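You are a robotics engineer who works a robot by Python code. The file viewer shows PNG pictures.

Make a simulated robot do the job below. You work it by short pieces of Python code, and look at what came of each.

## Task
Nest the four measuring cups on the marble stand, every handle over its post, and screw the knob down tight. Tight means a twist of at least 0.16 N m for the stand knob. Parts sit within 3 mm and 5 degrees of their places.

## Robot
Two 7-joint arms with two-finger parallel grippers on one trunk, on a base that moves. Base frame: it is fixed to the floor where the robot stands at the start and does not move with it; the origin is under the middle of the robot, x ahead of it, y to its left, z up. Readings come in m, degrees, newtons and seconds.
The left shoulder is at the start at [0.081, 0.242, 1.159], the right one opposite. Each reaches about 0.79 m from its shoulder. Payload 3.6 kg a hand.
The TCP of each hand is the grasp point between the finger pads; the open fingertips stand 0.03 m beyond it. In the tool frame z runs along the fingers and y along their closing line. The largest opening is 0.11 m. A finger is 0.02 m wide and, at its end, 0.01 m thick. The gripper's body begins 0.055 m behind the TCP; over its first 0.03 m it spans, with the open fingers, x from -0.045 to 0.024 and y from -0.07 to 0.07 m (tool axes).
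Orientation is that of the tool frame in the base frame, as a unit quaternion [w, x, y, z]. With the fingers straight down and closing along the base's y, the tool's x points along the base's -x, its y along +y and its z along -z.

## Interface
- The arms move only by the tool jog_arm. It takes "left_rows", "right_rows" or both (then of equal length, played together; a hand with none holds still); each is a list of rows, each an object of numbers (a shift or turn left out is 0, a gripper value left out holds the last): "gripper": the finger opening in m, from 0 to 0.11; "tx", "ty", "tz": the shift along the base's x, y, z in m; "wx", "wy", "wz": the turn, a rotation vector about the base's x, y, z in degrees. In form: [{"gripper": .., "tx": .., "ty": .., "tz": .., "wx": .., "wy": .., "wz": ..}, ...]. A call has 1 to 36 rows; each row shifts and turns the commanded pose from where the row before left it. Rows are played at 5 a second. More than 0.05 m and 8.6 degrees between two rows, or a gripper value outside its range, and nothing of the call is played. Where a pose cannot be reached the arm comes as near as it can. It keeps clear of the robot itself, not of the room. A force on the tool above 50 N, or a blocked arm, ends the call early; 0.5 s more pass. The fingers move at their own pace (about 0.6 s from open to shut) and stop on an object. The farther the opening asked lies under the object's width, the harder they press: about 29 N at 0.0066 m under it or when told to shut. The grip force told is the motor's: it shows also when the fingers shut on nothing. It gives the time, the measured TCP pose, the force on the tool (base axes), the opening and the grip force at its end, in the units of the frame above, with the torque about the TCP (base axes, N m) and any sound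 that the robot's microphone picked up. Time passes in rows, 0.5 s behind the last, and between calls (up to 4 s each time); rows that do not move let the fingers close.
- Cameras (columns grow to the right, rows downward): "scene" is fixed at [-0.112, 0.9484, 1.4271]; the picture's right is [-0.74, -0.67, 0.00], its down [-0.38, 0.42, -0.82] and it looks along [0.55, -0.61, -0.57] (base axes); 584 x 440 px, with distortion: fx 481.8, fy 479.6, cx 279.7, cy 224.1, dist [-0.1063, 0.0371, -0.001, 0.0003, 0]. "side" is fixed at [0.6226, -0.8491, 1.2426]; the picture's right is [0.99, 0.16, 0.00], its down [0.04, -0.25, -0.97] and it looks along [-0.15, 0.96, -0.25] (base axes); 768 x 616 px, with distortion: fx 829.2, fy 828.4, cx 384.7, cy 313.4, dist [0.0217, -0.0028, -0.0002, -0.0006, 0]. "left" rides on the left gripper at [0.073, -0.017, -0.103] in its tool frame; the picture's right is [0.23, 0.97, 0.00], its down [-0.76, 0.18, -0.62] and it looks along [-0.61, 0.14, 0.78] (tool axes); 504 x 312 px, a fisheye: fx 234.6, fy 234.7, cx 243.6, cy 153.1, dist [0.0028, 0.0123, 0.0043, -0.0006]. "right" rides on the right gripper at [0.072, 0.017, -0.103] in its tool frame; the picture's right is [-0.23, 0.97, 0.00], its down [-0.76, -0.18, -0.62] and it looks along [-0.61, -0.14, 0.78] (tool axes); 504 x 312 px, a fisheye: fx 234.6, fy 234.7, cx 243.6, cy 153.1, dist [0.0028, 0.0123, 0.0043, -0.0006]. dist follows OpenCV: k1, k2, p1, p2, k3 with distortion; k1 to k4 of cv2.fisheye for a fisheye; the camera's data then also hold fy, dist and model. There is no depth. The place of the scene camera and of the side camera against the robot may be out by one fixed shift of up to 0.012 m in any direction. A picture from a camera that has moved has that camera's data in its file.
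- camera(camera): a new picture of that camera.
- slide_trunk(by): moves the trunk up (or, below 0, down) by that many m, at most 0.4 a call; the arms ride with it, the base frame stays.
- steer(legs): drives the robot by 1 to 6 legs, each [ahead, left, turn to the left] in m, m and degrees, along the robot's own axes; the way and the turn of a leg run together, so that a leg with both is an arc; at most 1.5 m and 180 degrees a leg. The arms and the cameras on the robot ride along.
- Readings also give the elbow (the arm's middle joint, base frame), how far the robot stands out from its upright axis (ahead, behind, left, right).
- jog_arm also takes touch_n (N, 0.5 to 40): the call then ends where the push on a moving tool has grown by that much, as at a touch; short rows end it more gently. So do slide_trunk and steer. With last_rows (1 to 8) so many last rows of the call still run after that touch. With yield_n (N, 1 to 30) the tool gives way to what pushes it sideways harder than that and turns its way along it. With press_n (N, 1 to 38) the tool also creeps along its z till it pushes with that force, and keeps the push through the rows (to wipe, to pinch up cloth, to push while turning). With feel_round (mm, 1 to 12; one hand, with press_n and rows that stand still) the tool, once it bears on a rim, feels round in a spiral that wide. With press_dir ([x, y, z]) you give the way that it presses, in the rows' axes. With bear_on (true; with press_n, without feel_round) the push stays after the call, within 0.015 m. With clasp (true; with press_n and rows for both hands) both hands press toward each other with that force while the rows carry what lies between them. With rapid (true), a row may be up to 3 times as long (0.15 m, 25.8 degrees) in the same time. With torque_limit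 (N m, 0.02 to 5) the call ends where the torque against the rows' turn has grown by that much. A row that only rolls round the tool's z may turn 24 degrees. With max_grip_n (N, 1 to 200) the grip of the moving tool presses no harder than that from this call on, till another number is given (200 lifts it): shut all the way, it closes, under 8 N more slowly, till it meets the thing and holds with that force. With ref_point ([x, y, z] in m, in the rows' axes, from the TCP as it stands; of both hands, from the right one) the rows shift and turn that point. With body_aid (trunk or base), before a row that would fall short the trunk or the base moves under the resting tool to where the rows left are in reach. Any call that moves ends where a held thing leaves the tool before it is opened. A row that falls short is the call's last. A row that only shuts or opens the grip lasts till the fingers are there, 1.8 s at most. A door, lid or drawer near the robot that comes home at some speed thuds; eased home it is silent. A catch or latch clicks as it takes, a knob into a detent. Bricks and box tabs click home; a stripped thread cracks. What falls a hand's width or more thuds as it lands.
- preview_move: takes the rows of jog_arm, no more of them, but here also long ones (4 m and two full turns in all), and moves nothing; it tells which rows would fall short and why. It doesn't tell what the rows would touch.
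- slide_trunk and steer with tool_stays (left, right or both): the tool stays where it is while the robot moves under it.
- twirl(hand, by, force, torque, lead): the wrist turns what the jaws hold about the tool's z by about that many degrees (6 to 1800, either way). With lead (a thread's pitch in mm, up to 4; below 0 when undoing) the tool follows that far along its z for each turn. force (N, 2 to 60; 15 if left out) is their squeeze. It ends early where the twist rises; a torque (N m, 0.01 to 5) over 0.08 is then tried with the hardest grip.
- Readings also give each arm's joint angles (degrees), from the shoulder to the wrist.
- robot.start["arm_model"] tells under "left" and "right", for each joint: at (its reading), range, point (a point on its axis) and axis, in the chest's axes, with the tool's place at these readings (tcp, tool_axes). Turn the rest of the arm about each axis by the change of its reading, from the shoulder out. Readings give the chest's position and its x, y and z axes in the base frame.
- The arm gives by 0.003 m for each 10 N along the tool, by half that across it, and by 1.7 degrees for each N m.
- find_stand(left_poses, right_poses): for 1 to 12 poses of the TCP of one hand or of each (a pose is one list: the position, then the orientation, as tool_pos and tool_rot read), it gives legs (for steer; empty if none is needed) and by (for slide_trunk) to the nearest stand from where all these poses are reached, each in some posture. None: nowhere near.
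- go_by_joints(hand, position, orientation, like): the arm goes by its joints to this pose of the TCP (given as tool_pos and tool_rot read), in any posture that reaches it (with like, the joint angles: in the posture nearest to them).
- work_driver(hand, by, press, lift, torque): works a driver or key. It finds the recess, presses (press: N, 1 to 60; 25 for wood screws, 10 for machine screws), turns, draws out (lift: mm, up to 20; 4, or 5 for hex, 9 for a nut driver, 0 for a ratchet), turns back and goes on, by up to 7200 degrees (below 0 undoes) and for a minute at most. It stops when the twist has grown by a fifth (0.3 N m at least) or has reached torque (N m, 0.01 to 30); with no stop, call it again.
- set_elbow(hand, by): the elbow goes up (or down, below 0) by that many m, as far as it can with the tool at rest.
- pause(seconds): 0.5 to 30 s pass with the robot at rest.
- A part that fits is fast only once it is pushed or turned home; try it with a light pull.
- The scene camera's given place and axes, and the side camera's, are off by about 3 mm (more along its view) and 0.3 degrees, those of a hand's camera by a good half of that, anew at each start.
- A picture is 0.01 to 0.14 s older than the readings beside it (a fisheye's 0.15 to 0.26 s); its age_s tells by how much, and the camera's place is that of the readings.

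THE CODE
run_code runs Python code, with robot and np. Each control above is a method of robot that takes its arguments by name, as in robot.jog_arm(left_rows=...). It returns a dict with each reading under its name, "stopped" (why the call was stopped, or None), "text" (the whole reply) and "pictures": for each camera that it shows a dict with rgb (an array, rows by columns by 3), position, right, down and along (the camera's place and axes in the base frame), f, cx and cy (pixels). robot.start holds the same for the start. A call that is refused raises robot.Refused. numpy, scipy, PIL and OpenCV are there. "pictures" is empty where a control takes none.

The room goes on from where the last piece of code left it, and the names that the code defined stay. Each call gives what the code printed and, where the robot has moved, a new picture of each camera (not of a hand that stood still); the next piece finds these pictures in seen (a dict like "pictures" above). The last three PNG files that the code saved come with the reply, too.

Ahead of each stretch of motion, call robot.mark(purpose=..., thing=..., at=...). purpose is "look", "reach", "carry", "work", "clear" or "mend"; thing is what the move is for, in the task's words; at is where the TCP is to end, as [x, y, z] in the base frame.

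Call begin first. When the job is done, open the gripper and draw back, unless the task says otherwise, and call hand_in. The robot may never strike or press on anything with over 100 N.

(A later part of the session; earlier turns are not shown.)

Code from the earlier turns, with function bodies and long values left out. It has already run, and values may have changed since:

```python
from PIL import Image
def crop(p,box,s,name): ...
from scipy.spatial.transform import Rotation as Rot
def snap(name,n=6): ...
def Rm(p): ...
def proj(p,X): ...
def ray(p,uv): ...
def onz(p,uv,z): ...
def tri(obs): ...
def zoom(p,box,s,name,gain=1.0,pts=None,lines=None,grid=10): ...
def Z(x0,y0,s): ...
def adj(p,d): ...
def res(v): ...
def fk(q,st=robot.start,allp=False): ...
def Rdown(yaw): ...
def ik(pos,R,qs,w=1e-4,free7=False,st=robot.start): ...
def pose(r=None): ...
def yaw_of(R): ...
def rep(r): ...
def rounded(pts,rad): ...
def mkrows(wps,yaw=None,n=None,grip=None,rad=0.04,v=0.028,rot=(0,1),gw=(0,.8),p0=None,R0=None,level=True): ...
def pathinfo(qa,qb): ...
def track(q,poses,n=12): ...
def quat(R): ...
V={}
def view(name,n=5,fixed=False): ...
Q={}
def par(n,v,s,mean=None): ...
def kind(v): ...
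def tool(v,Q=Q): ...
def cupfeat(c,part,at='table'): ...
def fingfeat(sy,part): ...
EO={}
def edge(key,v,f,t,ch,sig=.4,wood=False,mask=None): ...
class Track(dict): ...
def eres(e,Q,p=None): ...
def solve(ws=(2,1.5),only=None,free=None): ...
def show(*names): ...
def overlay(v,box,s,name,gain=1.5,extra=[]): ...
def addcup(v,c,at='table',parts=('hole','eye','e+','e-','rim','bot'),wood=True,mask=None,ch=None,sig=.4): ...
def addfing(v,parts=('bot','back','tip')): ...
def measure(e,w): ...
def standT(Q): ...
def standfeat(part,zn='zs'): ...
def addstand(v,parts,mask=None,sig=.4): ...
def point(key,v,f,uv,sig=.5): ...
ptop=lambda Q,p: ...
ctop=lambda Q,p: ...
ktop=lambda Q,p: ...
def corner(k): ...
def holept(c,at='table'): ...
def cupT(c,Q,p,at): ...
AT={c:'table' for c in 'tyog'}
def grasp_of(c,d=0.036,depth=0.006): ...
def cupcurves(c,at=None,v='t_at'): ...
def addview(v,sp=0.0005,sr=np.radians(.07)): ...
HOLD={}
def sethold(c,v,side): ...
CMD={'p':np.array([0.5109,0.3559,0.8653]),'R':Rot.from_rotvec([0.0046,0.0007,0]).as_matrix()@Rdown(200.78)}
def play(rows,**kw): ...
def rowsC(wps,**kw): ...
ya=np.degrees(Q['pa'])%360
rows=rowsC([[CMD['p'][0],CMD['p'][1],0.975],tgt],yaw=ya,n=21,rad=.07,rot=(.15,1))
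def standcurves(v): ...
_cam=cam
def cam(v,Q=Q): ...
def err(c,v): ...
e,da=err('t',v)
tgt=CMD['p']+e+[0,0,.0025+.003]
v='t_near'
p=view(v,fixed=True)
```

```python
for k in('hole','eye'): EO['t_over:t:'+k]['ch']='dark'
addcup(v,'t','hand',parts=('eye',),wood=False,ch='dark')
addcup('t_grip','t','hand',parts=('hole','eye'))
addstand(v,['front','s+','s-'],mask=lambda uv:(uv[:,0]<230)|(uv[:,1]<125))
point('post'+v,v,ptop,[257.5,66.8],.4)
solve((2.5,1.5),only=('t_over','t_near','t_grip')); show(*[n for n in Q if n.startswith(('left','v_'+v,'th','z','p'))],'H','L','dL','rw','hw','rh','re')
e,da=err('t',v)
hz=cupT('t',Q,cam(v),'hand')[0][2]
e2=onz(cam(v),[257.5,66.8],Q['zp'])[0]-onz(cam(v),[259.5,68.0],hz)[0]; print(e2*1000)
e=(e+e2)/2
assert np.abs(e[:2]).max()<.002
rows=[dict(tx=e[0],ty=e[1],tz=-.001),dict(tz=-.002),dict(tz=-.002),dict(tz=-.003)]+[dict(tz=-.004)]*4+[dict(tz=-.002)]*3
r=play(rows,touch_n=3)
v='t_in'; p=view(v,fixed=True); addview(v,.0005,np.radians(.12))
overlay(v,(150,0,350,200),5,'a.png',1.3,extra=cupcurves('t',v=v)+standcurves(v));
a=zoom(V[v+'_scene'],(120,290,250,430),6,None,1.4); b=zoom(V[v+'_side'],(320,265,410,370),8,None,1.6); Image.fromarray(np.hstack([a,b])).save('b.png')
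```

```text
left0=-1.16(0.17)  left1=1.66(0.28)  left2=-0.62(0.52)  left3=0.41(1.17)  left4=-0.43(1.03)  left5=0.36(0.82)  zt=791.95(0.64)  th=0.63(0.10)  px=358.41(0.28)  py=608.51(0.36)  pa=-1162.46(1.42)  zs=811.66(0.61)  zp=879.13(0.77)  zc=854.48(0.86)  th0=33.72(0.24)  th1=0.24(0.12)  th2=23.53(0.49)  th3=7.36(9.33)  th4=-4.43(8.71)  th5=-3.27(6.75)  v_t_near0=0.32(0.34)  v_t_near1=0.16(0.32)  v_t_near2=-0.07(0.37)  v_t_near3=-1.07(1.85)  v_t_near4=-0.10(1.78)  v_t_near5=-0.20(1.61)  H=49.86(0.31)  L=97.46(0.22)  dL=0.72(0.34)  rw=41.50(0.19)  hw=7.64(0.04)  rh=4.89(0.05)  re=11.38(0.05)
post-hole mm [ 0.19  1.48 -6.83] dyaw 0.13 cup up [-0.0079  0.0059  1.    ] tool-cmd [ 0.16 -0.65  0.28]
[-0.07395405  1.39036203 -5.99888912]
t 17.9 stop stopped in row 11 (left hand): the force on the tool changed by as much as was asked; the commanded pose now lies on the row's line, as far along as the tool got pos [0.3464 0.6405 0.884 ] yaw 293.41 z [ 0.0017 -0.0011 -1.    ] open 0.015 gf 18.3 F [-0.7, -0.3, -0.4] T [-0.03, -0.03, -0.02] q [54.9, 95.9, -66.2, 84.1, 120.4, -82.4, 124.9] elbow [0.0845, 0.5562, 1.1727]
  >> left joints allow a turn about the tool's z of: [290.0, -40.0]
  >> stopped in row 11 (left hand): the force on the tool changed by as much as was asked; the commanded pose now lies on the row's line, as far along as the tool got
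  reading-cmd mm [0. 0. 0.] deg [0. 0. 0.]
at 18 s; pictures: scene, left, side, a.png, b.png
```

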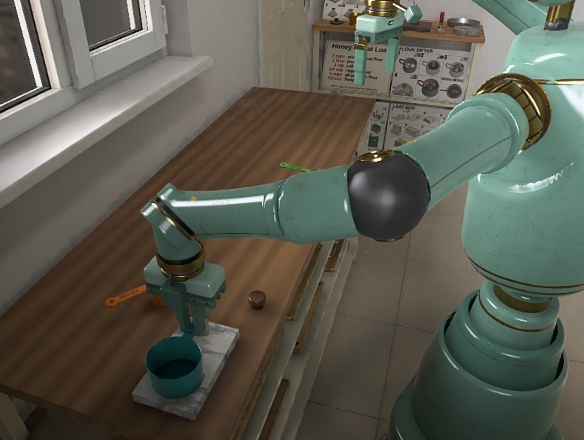

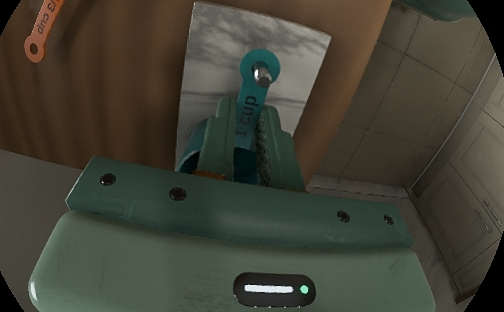

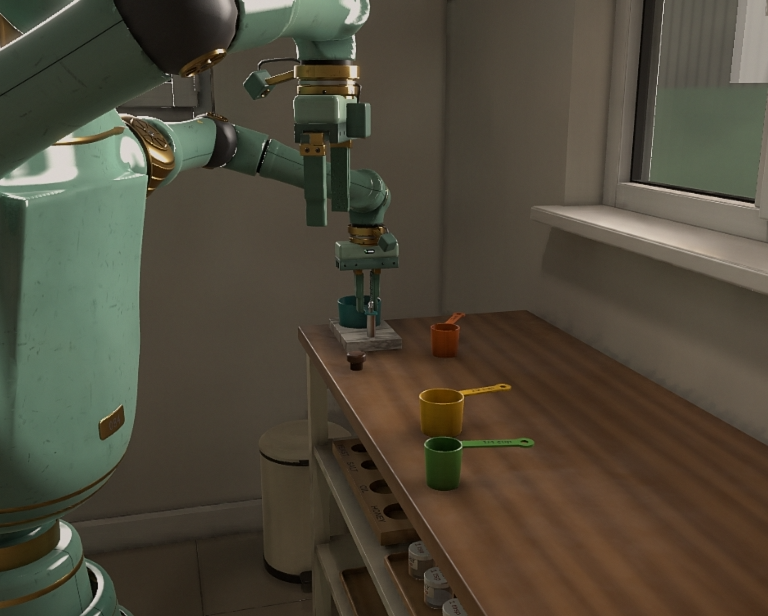

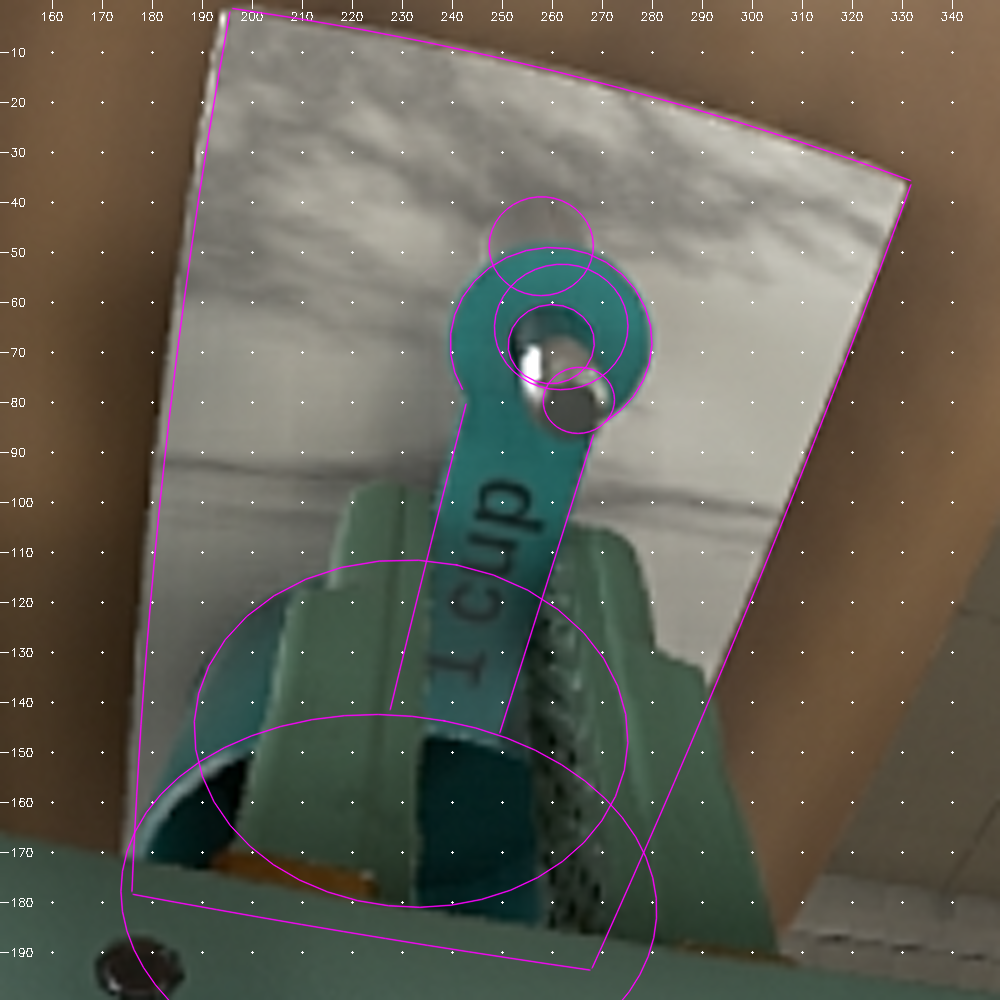

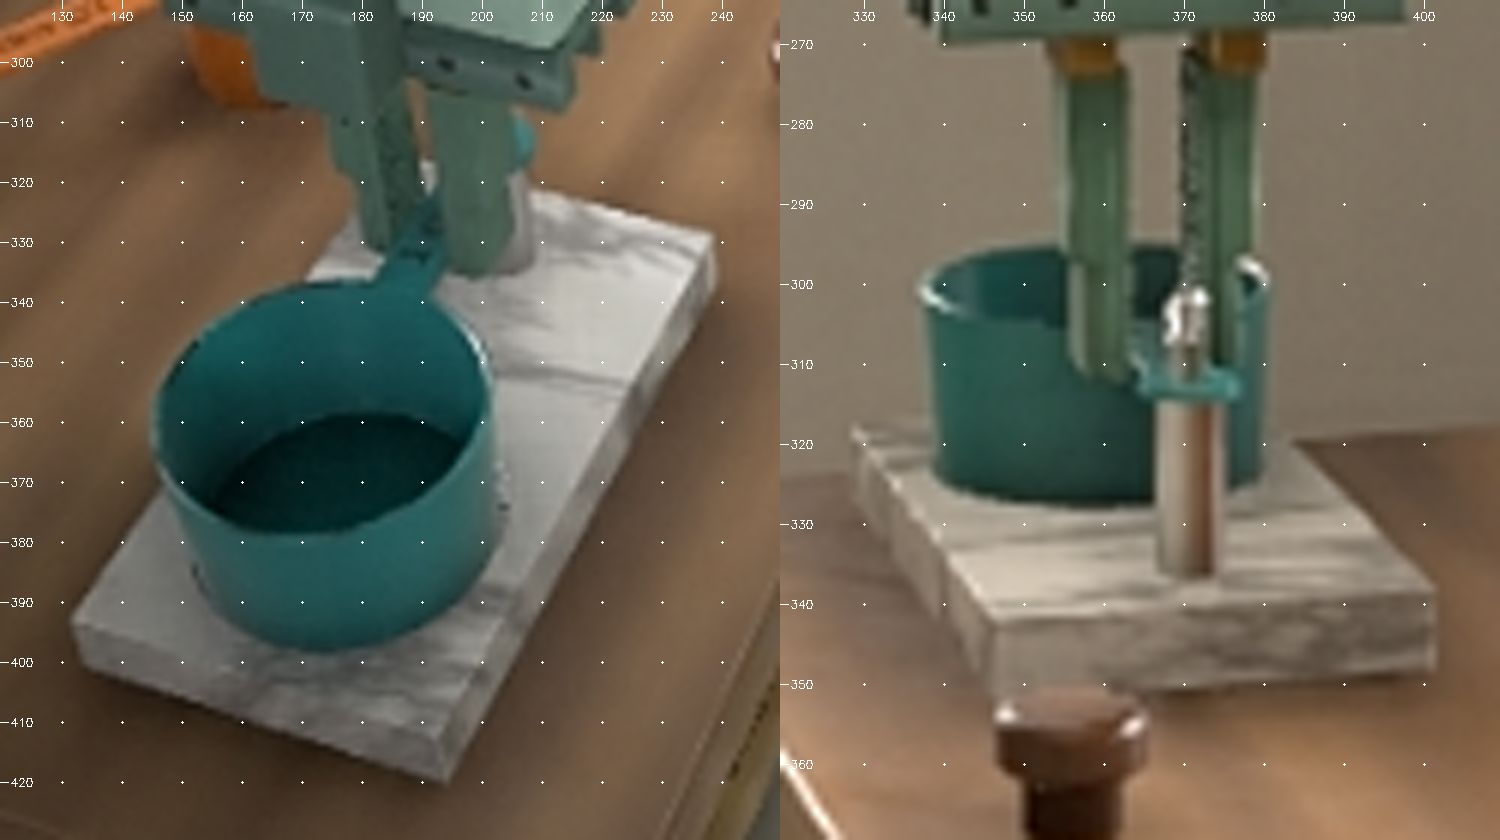

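```python
addcup(v,'t','hand',parts=('eye',),wood=False,ch='dark')
addstand(v,['front','s+','s-'],mask=lambda uv:(uv[:,0]<230)&(uv[:,1]<150)|(uv[:,1]<125))
point('post'+v,v,ptop,[263.8,81.0],.5)
solve((2.5,1.5),only=v); show(*[n for n in Q if n.startswith(('left','v_'+v,'th','z','p'))],'H','L','dL','rw','tB')
e,da=err('t',v); o,R=cupT('t',Q,cam(v),'hand'); so,sR=standT(Q); print(sR.T@(o-so),tool(v)[0],CMD['p'])
a=overlay(v+'_scene',(120,290,250,430),7,'a.png',1.4,extra=cupcurves('t',v=v)+standcurves(v)+[cupfeat('t','bot','hand')(Q,cam(v),np.linspace(0,6.29,50))[0]])
```

```text
left0=-1.20(0.17)  left1=1.60(0.28)  left2=-0.44(0.50)  left3=0.22(1.15)  left4=-0.19(1.01)  left5=0.67(0.81)  zt=791.85(0.62)  th=0.62(0.10)  px=358.56(0.25)  py=608.78(0.33)  pa=-1162.99(1.36)  zs=811.59(0.59)  zp=879.27(0.72)  zc=854.44(0.85)  th0=33.77(0.23)  th1=0.22(0.11)  th2=23.50(0.49)  th3=6.66(9.26)  th4=-4.72(8.67)  th5=-3.23(6.75)  v_t_in0=-0.28(0.30)  v_t_in1=-1.03(0.29)  v_t_in2=-0.07(0.33)  v_t_in3=-0.94(1.86)  v_t_in4=1.67(1.81)  v_t_in5=1.07(1.64)  H=49.85(0.31)  L=97.51(0.21)  dL=0.74(0.33)  rw=41.51(0.18)  tB=40.67(0.26)
post-hole mm [-0.37 -0.25 19.83] dyaw 0.2 cup up [-0.007   0.0053  1.    ] tool-cmd [-0.63 -0.29 -1.16]
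[-9.75901441e-02  7.76982918e-04  8.58697246e-01] [0.34576839 0.64021382 0.88284246] [0.3464 0.6405 0.884 ]
at 18 s; pictures: a.png
```

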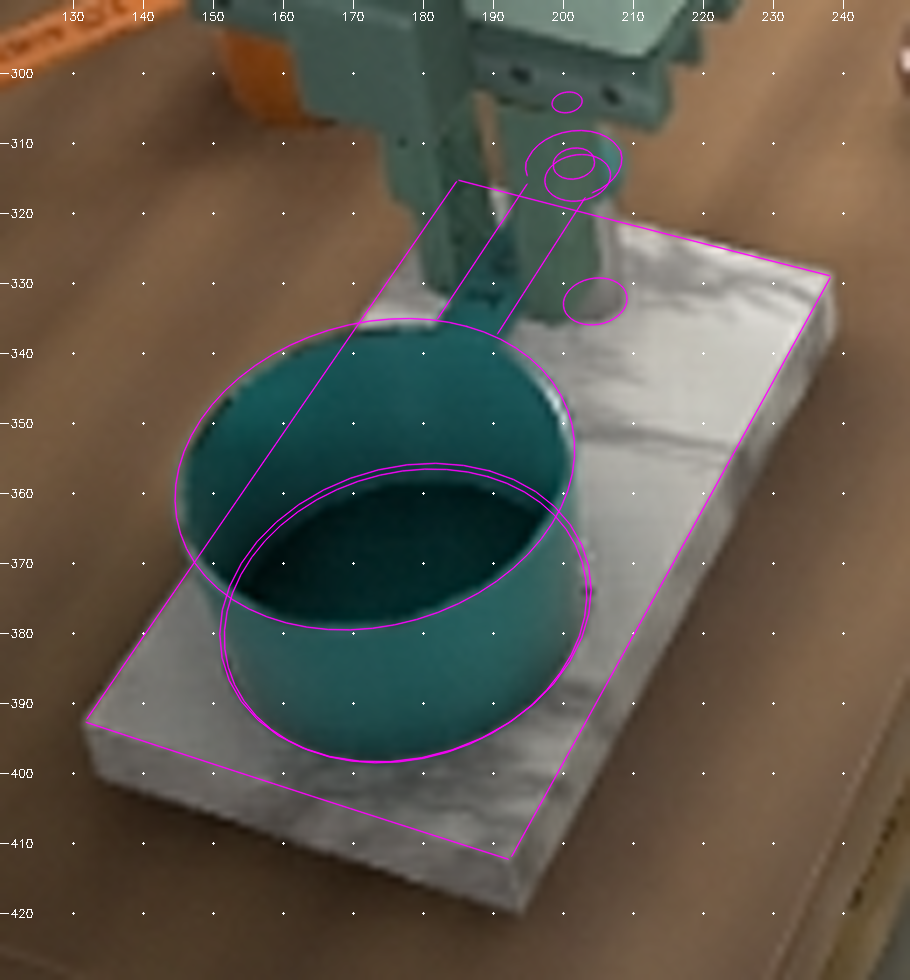

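```python
CMD['p']=np.array([0.3450,0.6402,0.8828]); CMD['R']=Rdown(293.35)
robot.mark(purpose='clear',thing='largest measuring cup (teal)',at=CMD['p'].tolist())
r=play([dict(gripper=0.034)])
v='t_rel'; p=view(v,3); addview(v,.0005,np.radians(.12))
g,yw=grasp_of('y',d=0.026,depth=0.0045); yw=(yw+180)%360; print(g,yw)
robot.mark(purpose='reach',thing='second measuring cup (yellow, 1/2 cup)',at=g.tolist())
rows=rowsC([[*CMD['p'][:2],0.95],[*g[:2],0.95],g+[0,0,.022]],yaw=yw,n=22,rad=[.045,.06],rot=(.15,.95))
pv=robot.preview_move(left_rows=rows)['text']; print(pv); assert 'every row' in pv
r=play(rows)
v='y_hov'; p=view(v,fixed=True); addview(v,.0005,np.radians(.12))
overlay(v,(130,0,380,200),5,'a.png',1.3,extra=cupcurves('y',v=v));
a=zoom(V[v+'_scene'],(120,290,250,430),6,None,1.4); b=zoom(V[v+'_side'],(320,265,410,370),8,None,1.6); Image.fromarray(np.hstack([a,b])).save('b.png')
```

```text
t 18.6 stop None pos [0.3452 0.642  0.8826] yaw 293.41 z [ 0.0017 -0.0011 -1.    ] open 0.0342 gf 0.1 F [-0.3, 0.3, 0.0] T [0.01, -0.02, -0.03] q [54.8, 96.0, -66.2, 84.0, 120.5, -82.4, 124.7] elbow [0.086, 0.5523, 1.1715]
  >> left joints allow a turn about the tool's z of: [290.0, -40.0]
  reading-cmd mm [ 0.2  1.8 -0.2] deg [-0.06 -0.1   0.06]
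[0.58399001 0.27195496 0.86675952] 211.51319143780572
every row is in reach
t 23.5 stop None pos [0.5849 0.2705 0.8884] yaw 211.58 z [-0.0025  0.0014 -1.    ] open 0.0342 gf 0.1 F [0.0, -0.4, -0.1] T [0.03, 0.04, 0.01] q [70.1, 33.9, -53.1, 75.6, 105.7, -126.0, 107.0] elbow [0.3228, 0.3951, 1.0379]
  >> left joints allow a turn about the tool's z of: [290.0, -70.0]
  reading-cmd mm [ 0.9 -1.5 -0.4] deg [0.08 0.14 0.06]
at 23 s; pictures: scene, left, side, a.png, b.png
```

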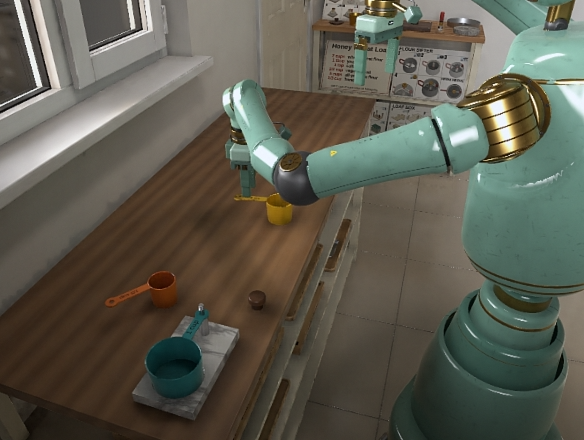

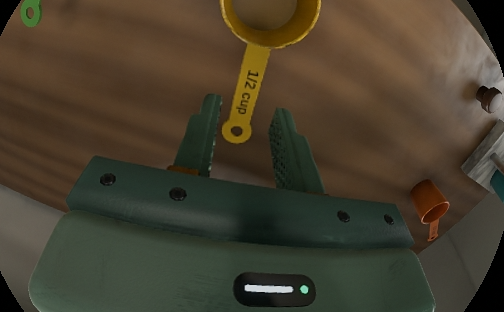

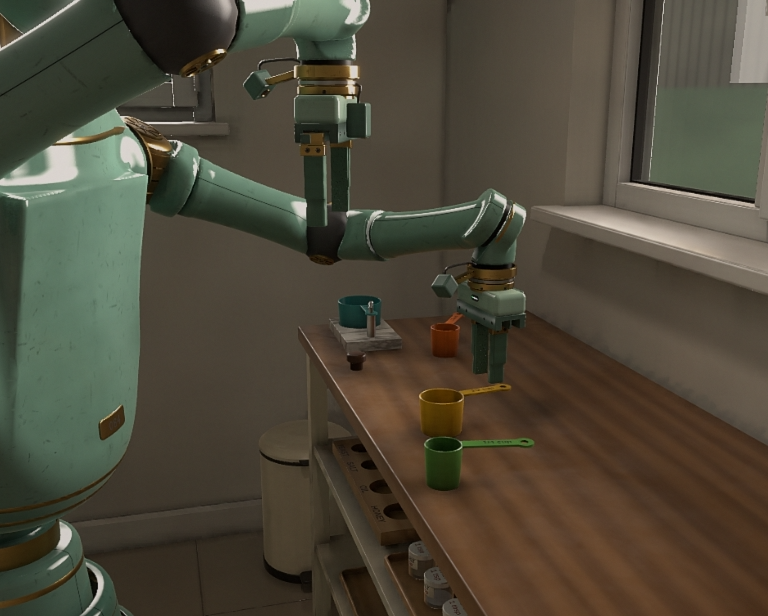

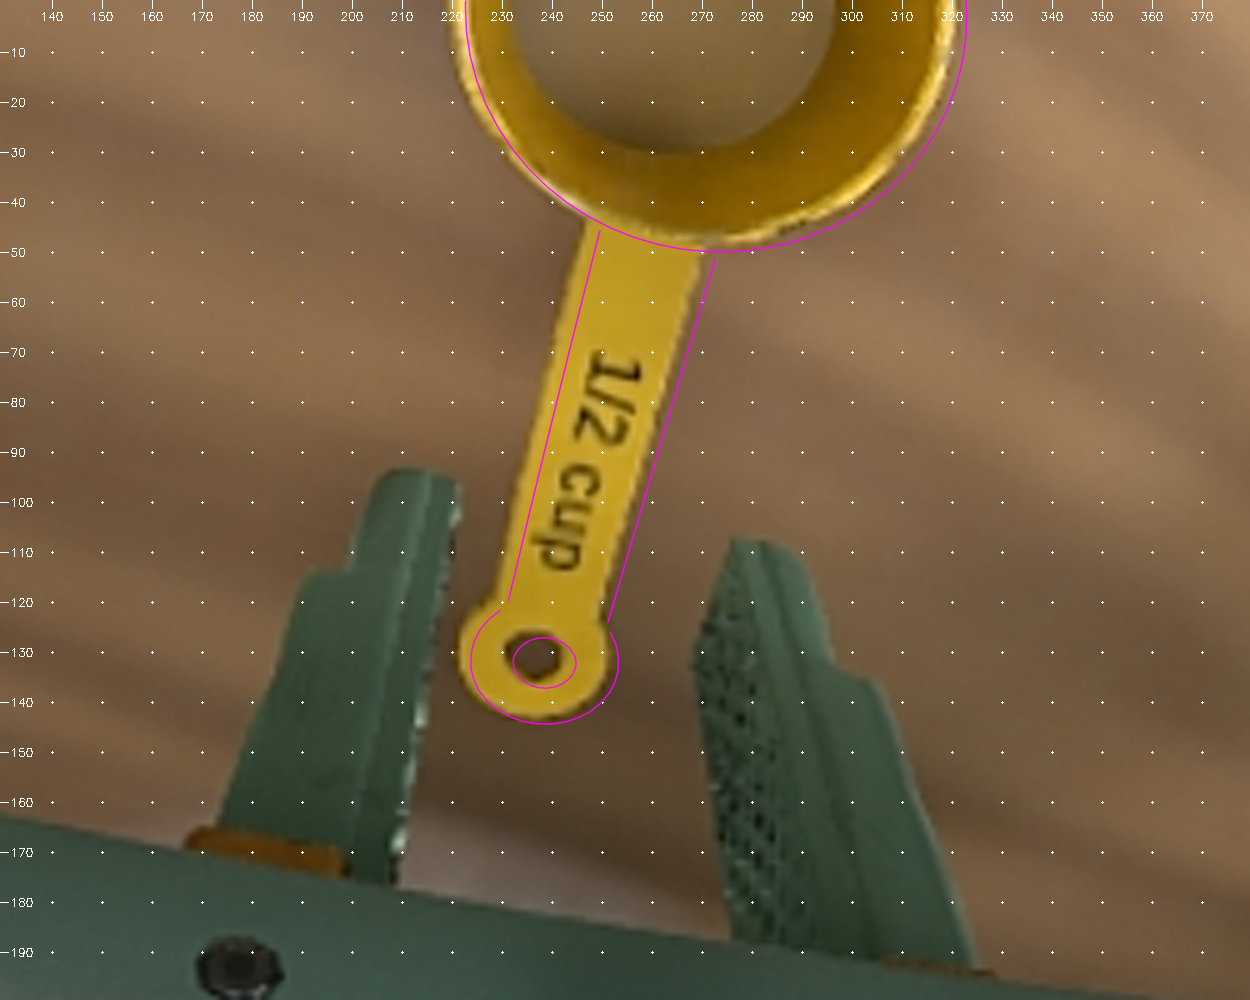

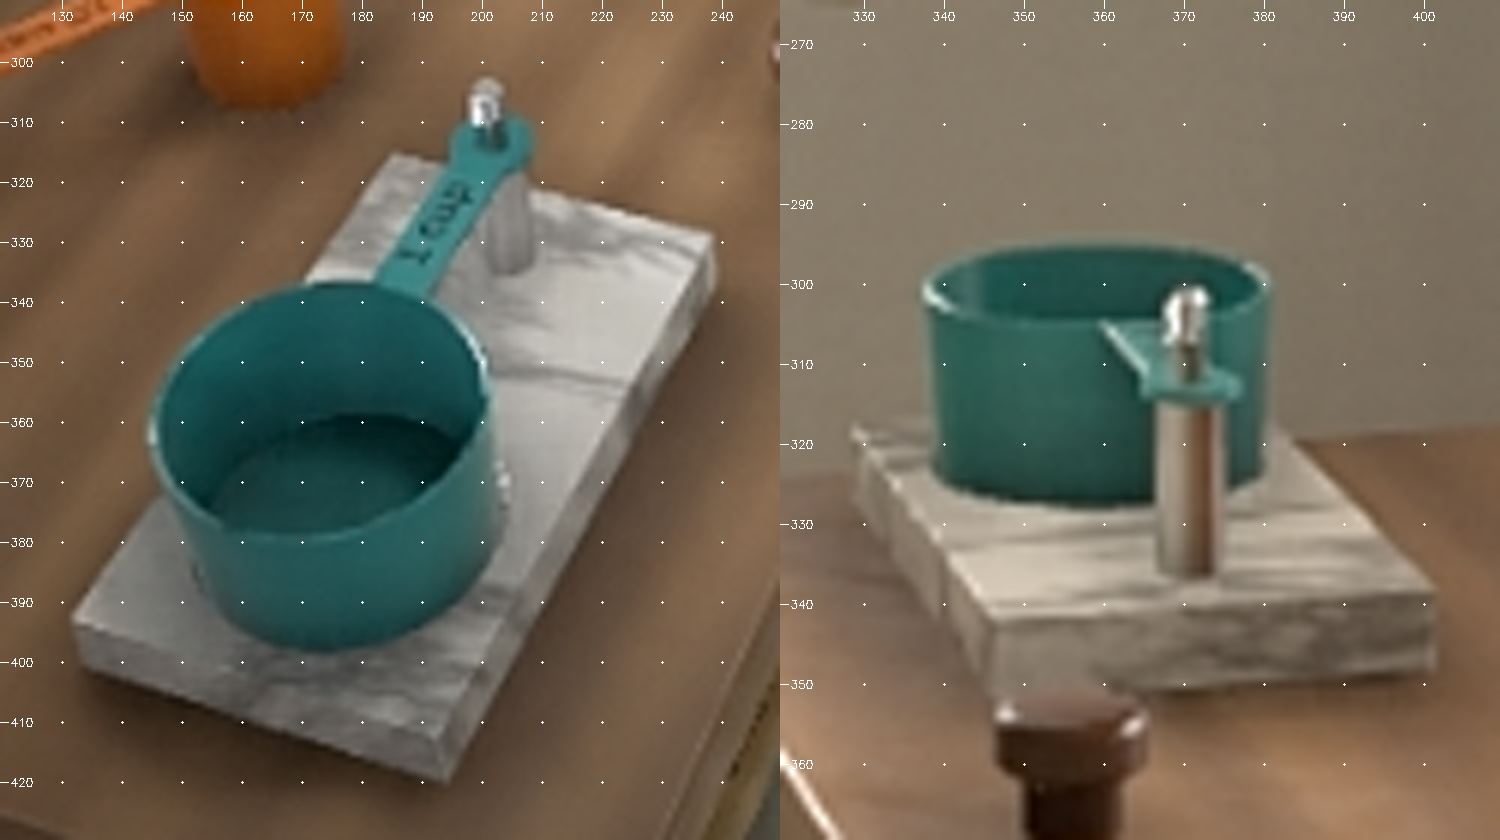

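```python
def addview(v,sp=0.0005,sr=np.radians(.12),usecmd=True):
    for j in range(6): Q.pop(f'v_{v}{j}',None)
    t,R=tool(v); d=(V[v]['tp']+CMD['p']-2*t)/3 if usecmd else (V[v]['tp']-t)/2
    for j in range(6): par(f'v_{v}{j}',d[j] if j<3 else 0,sp if j<3 else sr)
def fit_hover(v,c,others=()):
    addview(v); addcup(v,c,parts=('hole','eye','e+','e-'))
    edge(f'{v}:{c}:rimA',v,cupfeat(c,'rim'),np.linspace(.4,1.5,14),c,wood=True); edge(f'{v}:{c}:rimB',v,cupfeat(c,'rim'),np.linspace(-1.5,-.4,14),c,wood=True)
    for o,parts in others: addcup(v,o,parts=parts)
    solve((4,2,1.5),only=v); show(*[n for n in Q if n.startswith(('left','v_'+v,c,'z'))],'H','L')
    t0,R0=tool(v); o,R=cupT(c,Q,None,AT[c]); print('hole in tool',R0.T@(o+R[:,0]*Q['L']-t0),'dyaw',(yaw_of(R)+180-yaw_of(R0)+180)%360-180,'tool-cmd',((t0-CMD['p'])*1000).round(2))
fit_hover(v,'y',[('o',('rim','bot','e+','e-')),('g',('eye','hole'))])
overlay(v,(130,0,380,200),4,'a.png',1.3)
g,yw=grasp_of('y',d=0.026,depth=0.0045); yw=(yw+180)%360; t0,R0=tool(v); d=g-t0; print(d,yw)
assert np.abs(d[:2]).max()<.003
rows=rowsC([CMD['p']+d],yaw=yaw_of(CMD['R'])%360+yw-yaw_of(R0)%360,n=4,grip=0.026)+[dict(gripper=0.0)]
r=play(rows,max_grip_n=20)
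v='y_grip'; p=view(v); addview(v)
overlay(v,(150,0,370,200),5,'b.png',1.5,extra=cupcurves('y',v=v));
```

```text
left0=-1.12(0.16)  left1=1.64(0.27)  left2=-0.50(0.49)  left3=0.44(1.09)  left4=-0.66(0.94)  left5=0.71(0.78)  zt=791.58(0.60)  yx=523.26(0.36)  yy=233.94(0.33)  ya=550.11(1.56)  yR=30.94(0.10)  yB=28.39(0.17)  ydH=0.05(0.22)  zs=811.31(0.57)  zp=879.10(0.72)  zc=854.19(0.84)  v_y_hov0=0.07(0.31)  v_y_hov1=0.45(0.30)  v_y_hov2=0.69(0.29)  v_y_hov3=-0.51(1.13)  v_y_hov4=-0.54(1.94)  v_y_hov5=1.10(0.95)  H=49.69(0.31)  L=97.60(0.18)
hole in tool [-0.02586403 -0.00106826  0.04739341] dyaw -0.1194489428481802 tool-cmd [0.08 0.4  0.06]
[ 0.00022614 -0.00098588 -0.02249714] 211.51907581985853
t 25.3 stop None pos [0.5849 0.2719 0.8664] yaw 211.58 z [-4.4e-03  8.0e-04 -1.0e+00] open 0.0154 gf 18.8 F [0.7, 0.7, 0.9] T [0.02, 0.02, -0.02] q [68.0, 32.9, -52.8, 73.8, 101.9, -122.7, 103.8] elbow [0.3256, 0.3928, 1.029]
  >> left joints allow a turn about the tool's z of: [270.0, -70.0]
  reading-cmd mm [0.7 0.9 0.1] deg [0.05 0.25 0.18]
at 25 s; pictures: scene, left, side, a.png, b.png
```

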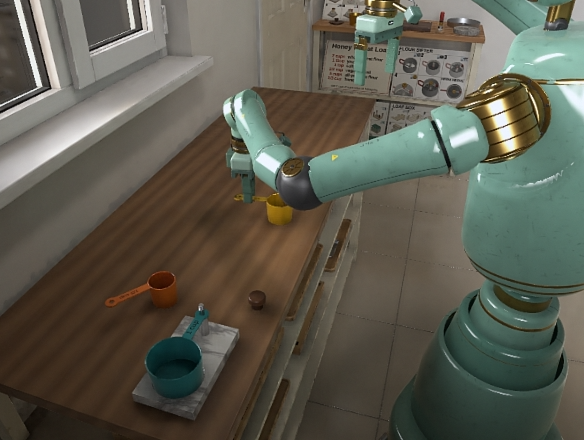

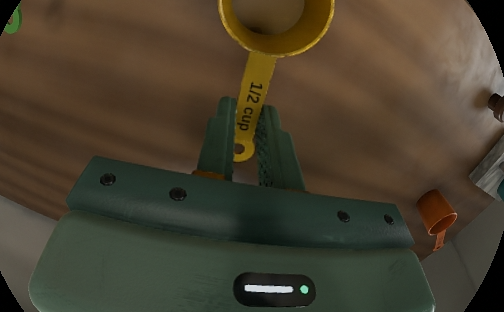

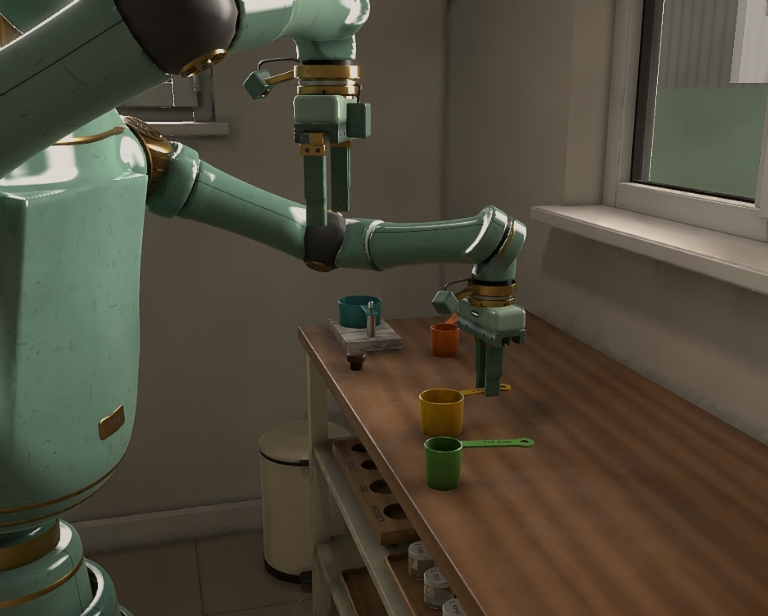

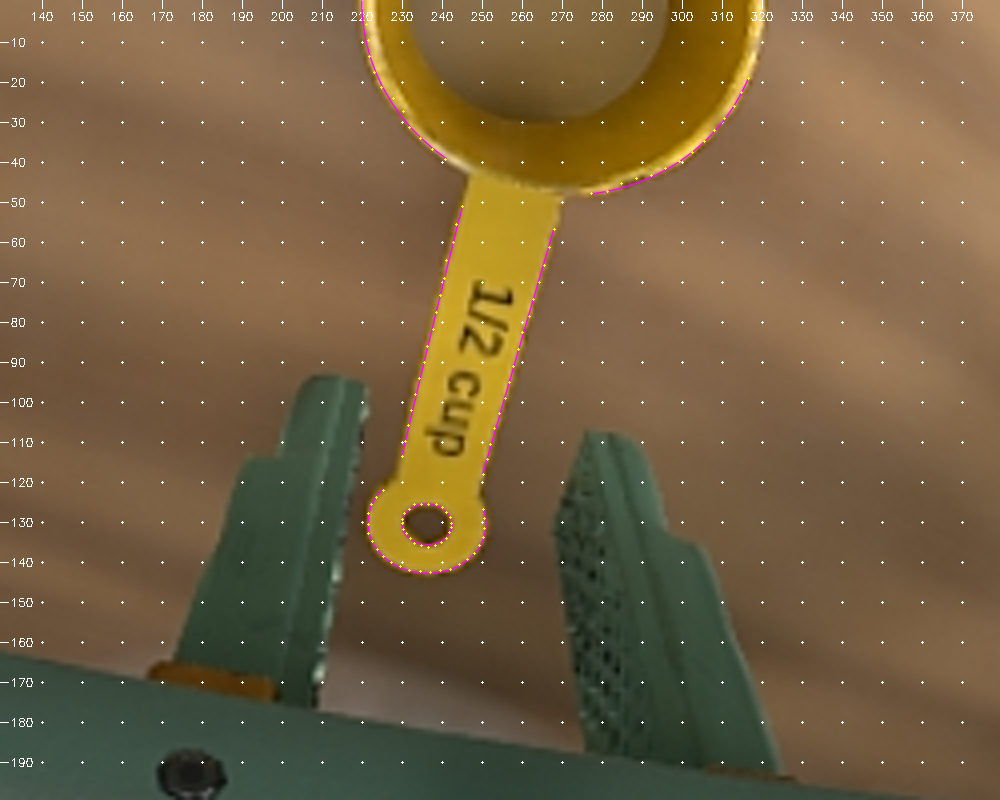

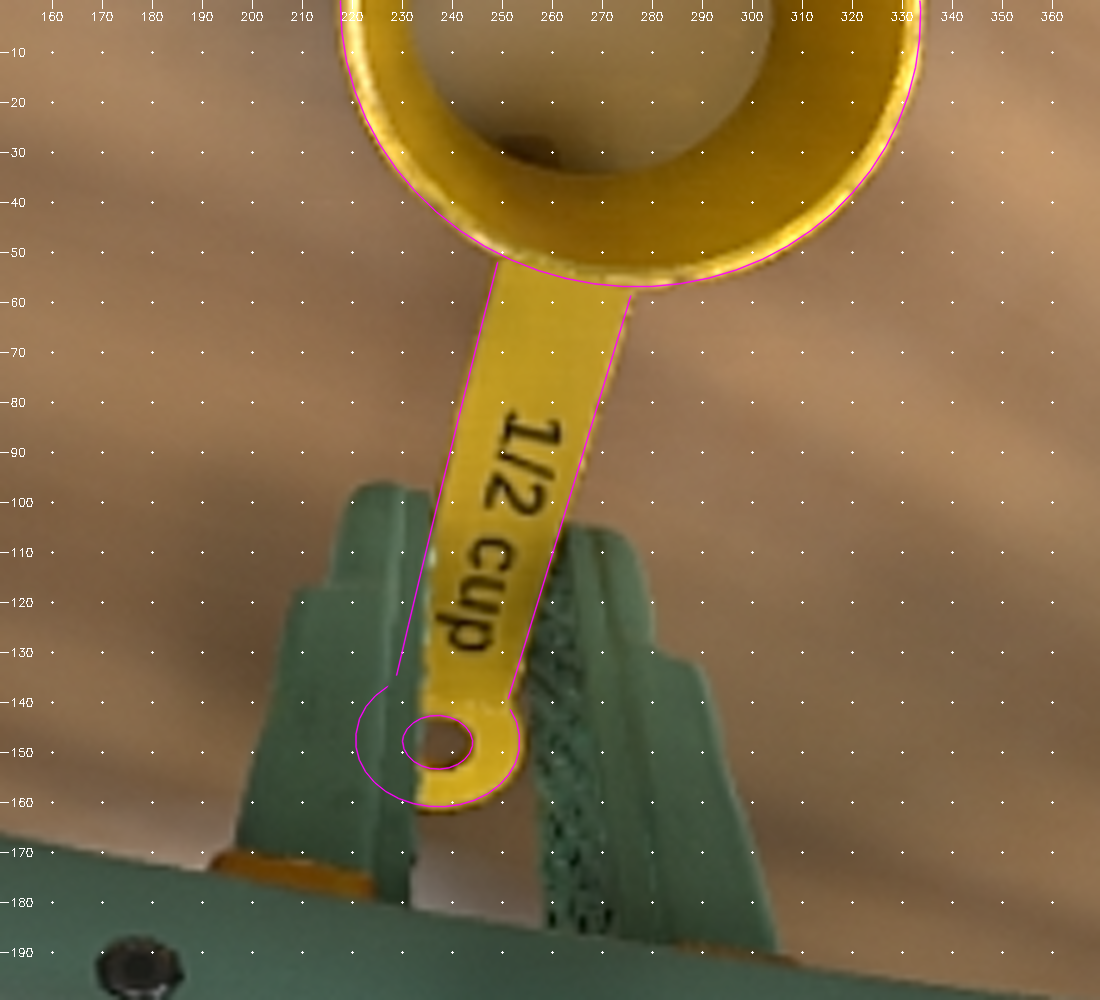

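```python
def fit_hold(v,c,ch=None):
    m=lambda uv:uv[:,0]>235.5
    addcup(v,c,'hand',parts=('hole','eye'),mask=m,wood=False,ch=ch)
    addcup(v,c,'hand',parts=('e+','e-'),mask=lambda uv:uv[:,1]<94,wood=False,ch=ch)
    edge(f'{v}:{c}:rimA',v,cupfeat(c,'rim','hand'),np.linspace(.45,1.5,14),ch or c); edge(f'{v}:{c}:rimB',v,cupfeat(c,'rim','hand'),np.linspace(-1.5,-.45,14),ch or c)
sethold('y',v,'cup'); fit_hold(v,'y'); addcup(v,'o',parts=('rim','bot'))
solve((2,1.5),only=v); show(*[n for n in Q if n.startswith(('yh'))])
def place_of(c,above):
    Rc=HOLD[c]@Rot.from_rotvec([Q[c+'h3'],Q[c+'h4'],Q[c+'h5']]).as_matrix()
    y0=(np.degrees(Q['pa'])+180)%360; y0+=(np.degrees(Q['pa'])-yaw_of(Rdown(y0)@Rc)+180)%360-180
    return np.array([Q['px'],Q['py'],Q['zp']+above])-Rdown(y0)@[Q[c+'h0'],Q[c+'h1'],Q[c+'h2']],y0
tgt,ya=place_of('y',.006); print(tgt,ya)
robot.mark(purpose='carry',thing='second measuring cup (yellow) into the largest, handle over the post',at=[float(tgt[0]),float(tgt[1]),0.888])
rows=rowsC([[*CMD['p'][:2],0.975],[*tgt[:2],0.975],tgt],yaw=ya,n=29,rad=[.07,.033],rot=(.12,.8))
pv=robot.preview_move(left_rows=rows)['text']; print(pv); assert 'every row' in pv
r=play(rows)
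v='y_near'; p=view(v,fixed=True); addview(v)
overlay(v,(160,0,380,200),5,'a.png',1.5,extra=cupcurves('y',v=v)+standcurves(v));
zoom(p,(215,120,275,180),14,'b.png',1.6);
a=zoom(V[v+'_scene'],(120,280,250,420),6,None,1.4); b=zoom(V[v+'_side'],(320,265,410,370),8,None,1.6); Image.fromarray(np.hstack([a,b])).save('c.png')
```

```text
hold [-2.54388960e-02 -2.77223839e-06  2.50418890e-02] [-0.00356038 -0.00486321  0.00059036]
yh0=-25.45(0.30)  yh1=0.36(0.13)  yh2=24.97(0.43)  yh3=-7.04(8.91)  yh4=-6.04(5.13)  yh5=2.57(1.94)
[0.3482727  0.63205295 0.91006533] 113.19719081460529
every row is in reach
t 31.4 stop None pos [0.3495 0.6314 0.911 ] yaw 113.10 z [ 0.  0. -1.] open 0.0154 gf 18.9 F [0.9, -0.2, -0.7] T [-0.06, -0.02, 0.0] q [2.1, 63.1, 30.1, 86.9, 113.0, -137.6, -31.4] elbow [0.0891, 0.5279, 1.0281]
  >> left joints allow a turn about the tool's z of: [150.0, -210.0]
  reading-cmd mm [ 1.2 -0.7  0.9] deg [ 0.   0.  -0.1]
at 31 s; pictures: scene, left, side, a.png, b.png, c.png
```

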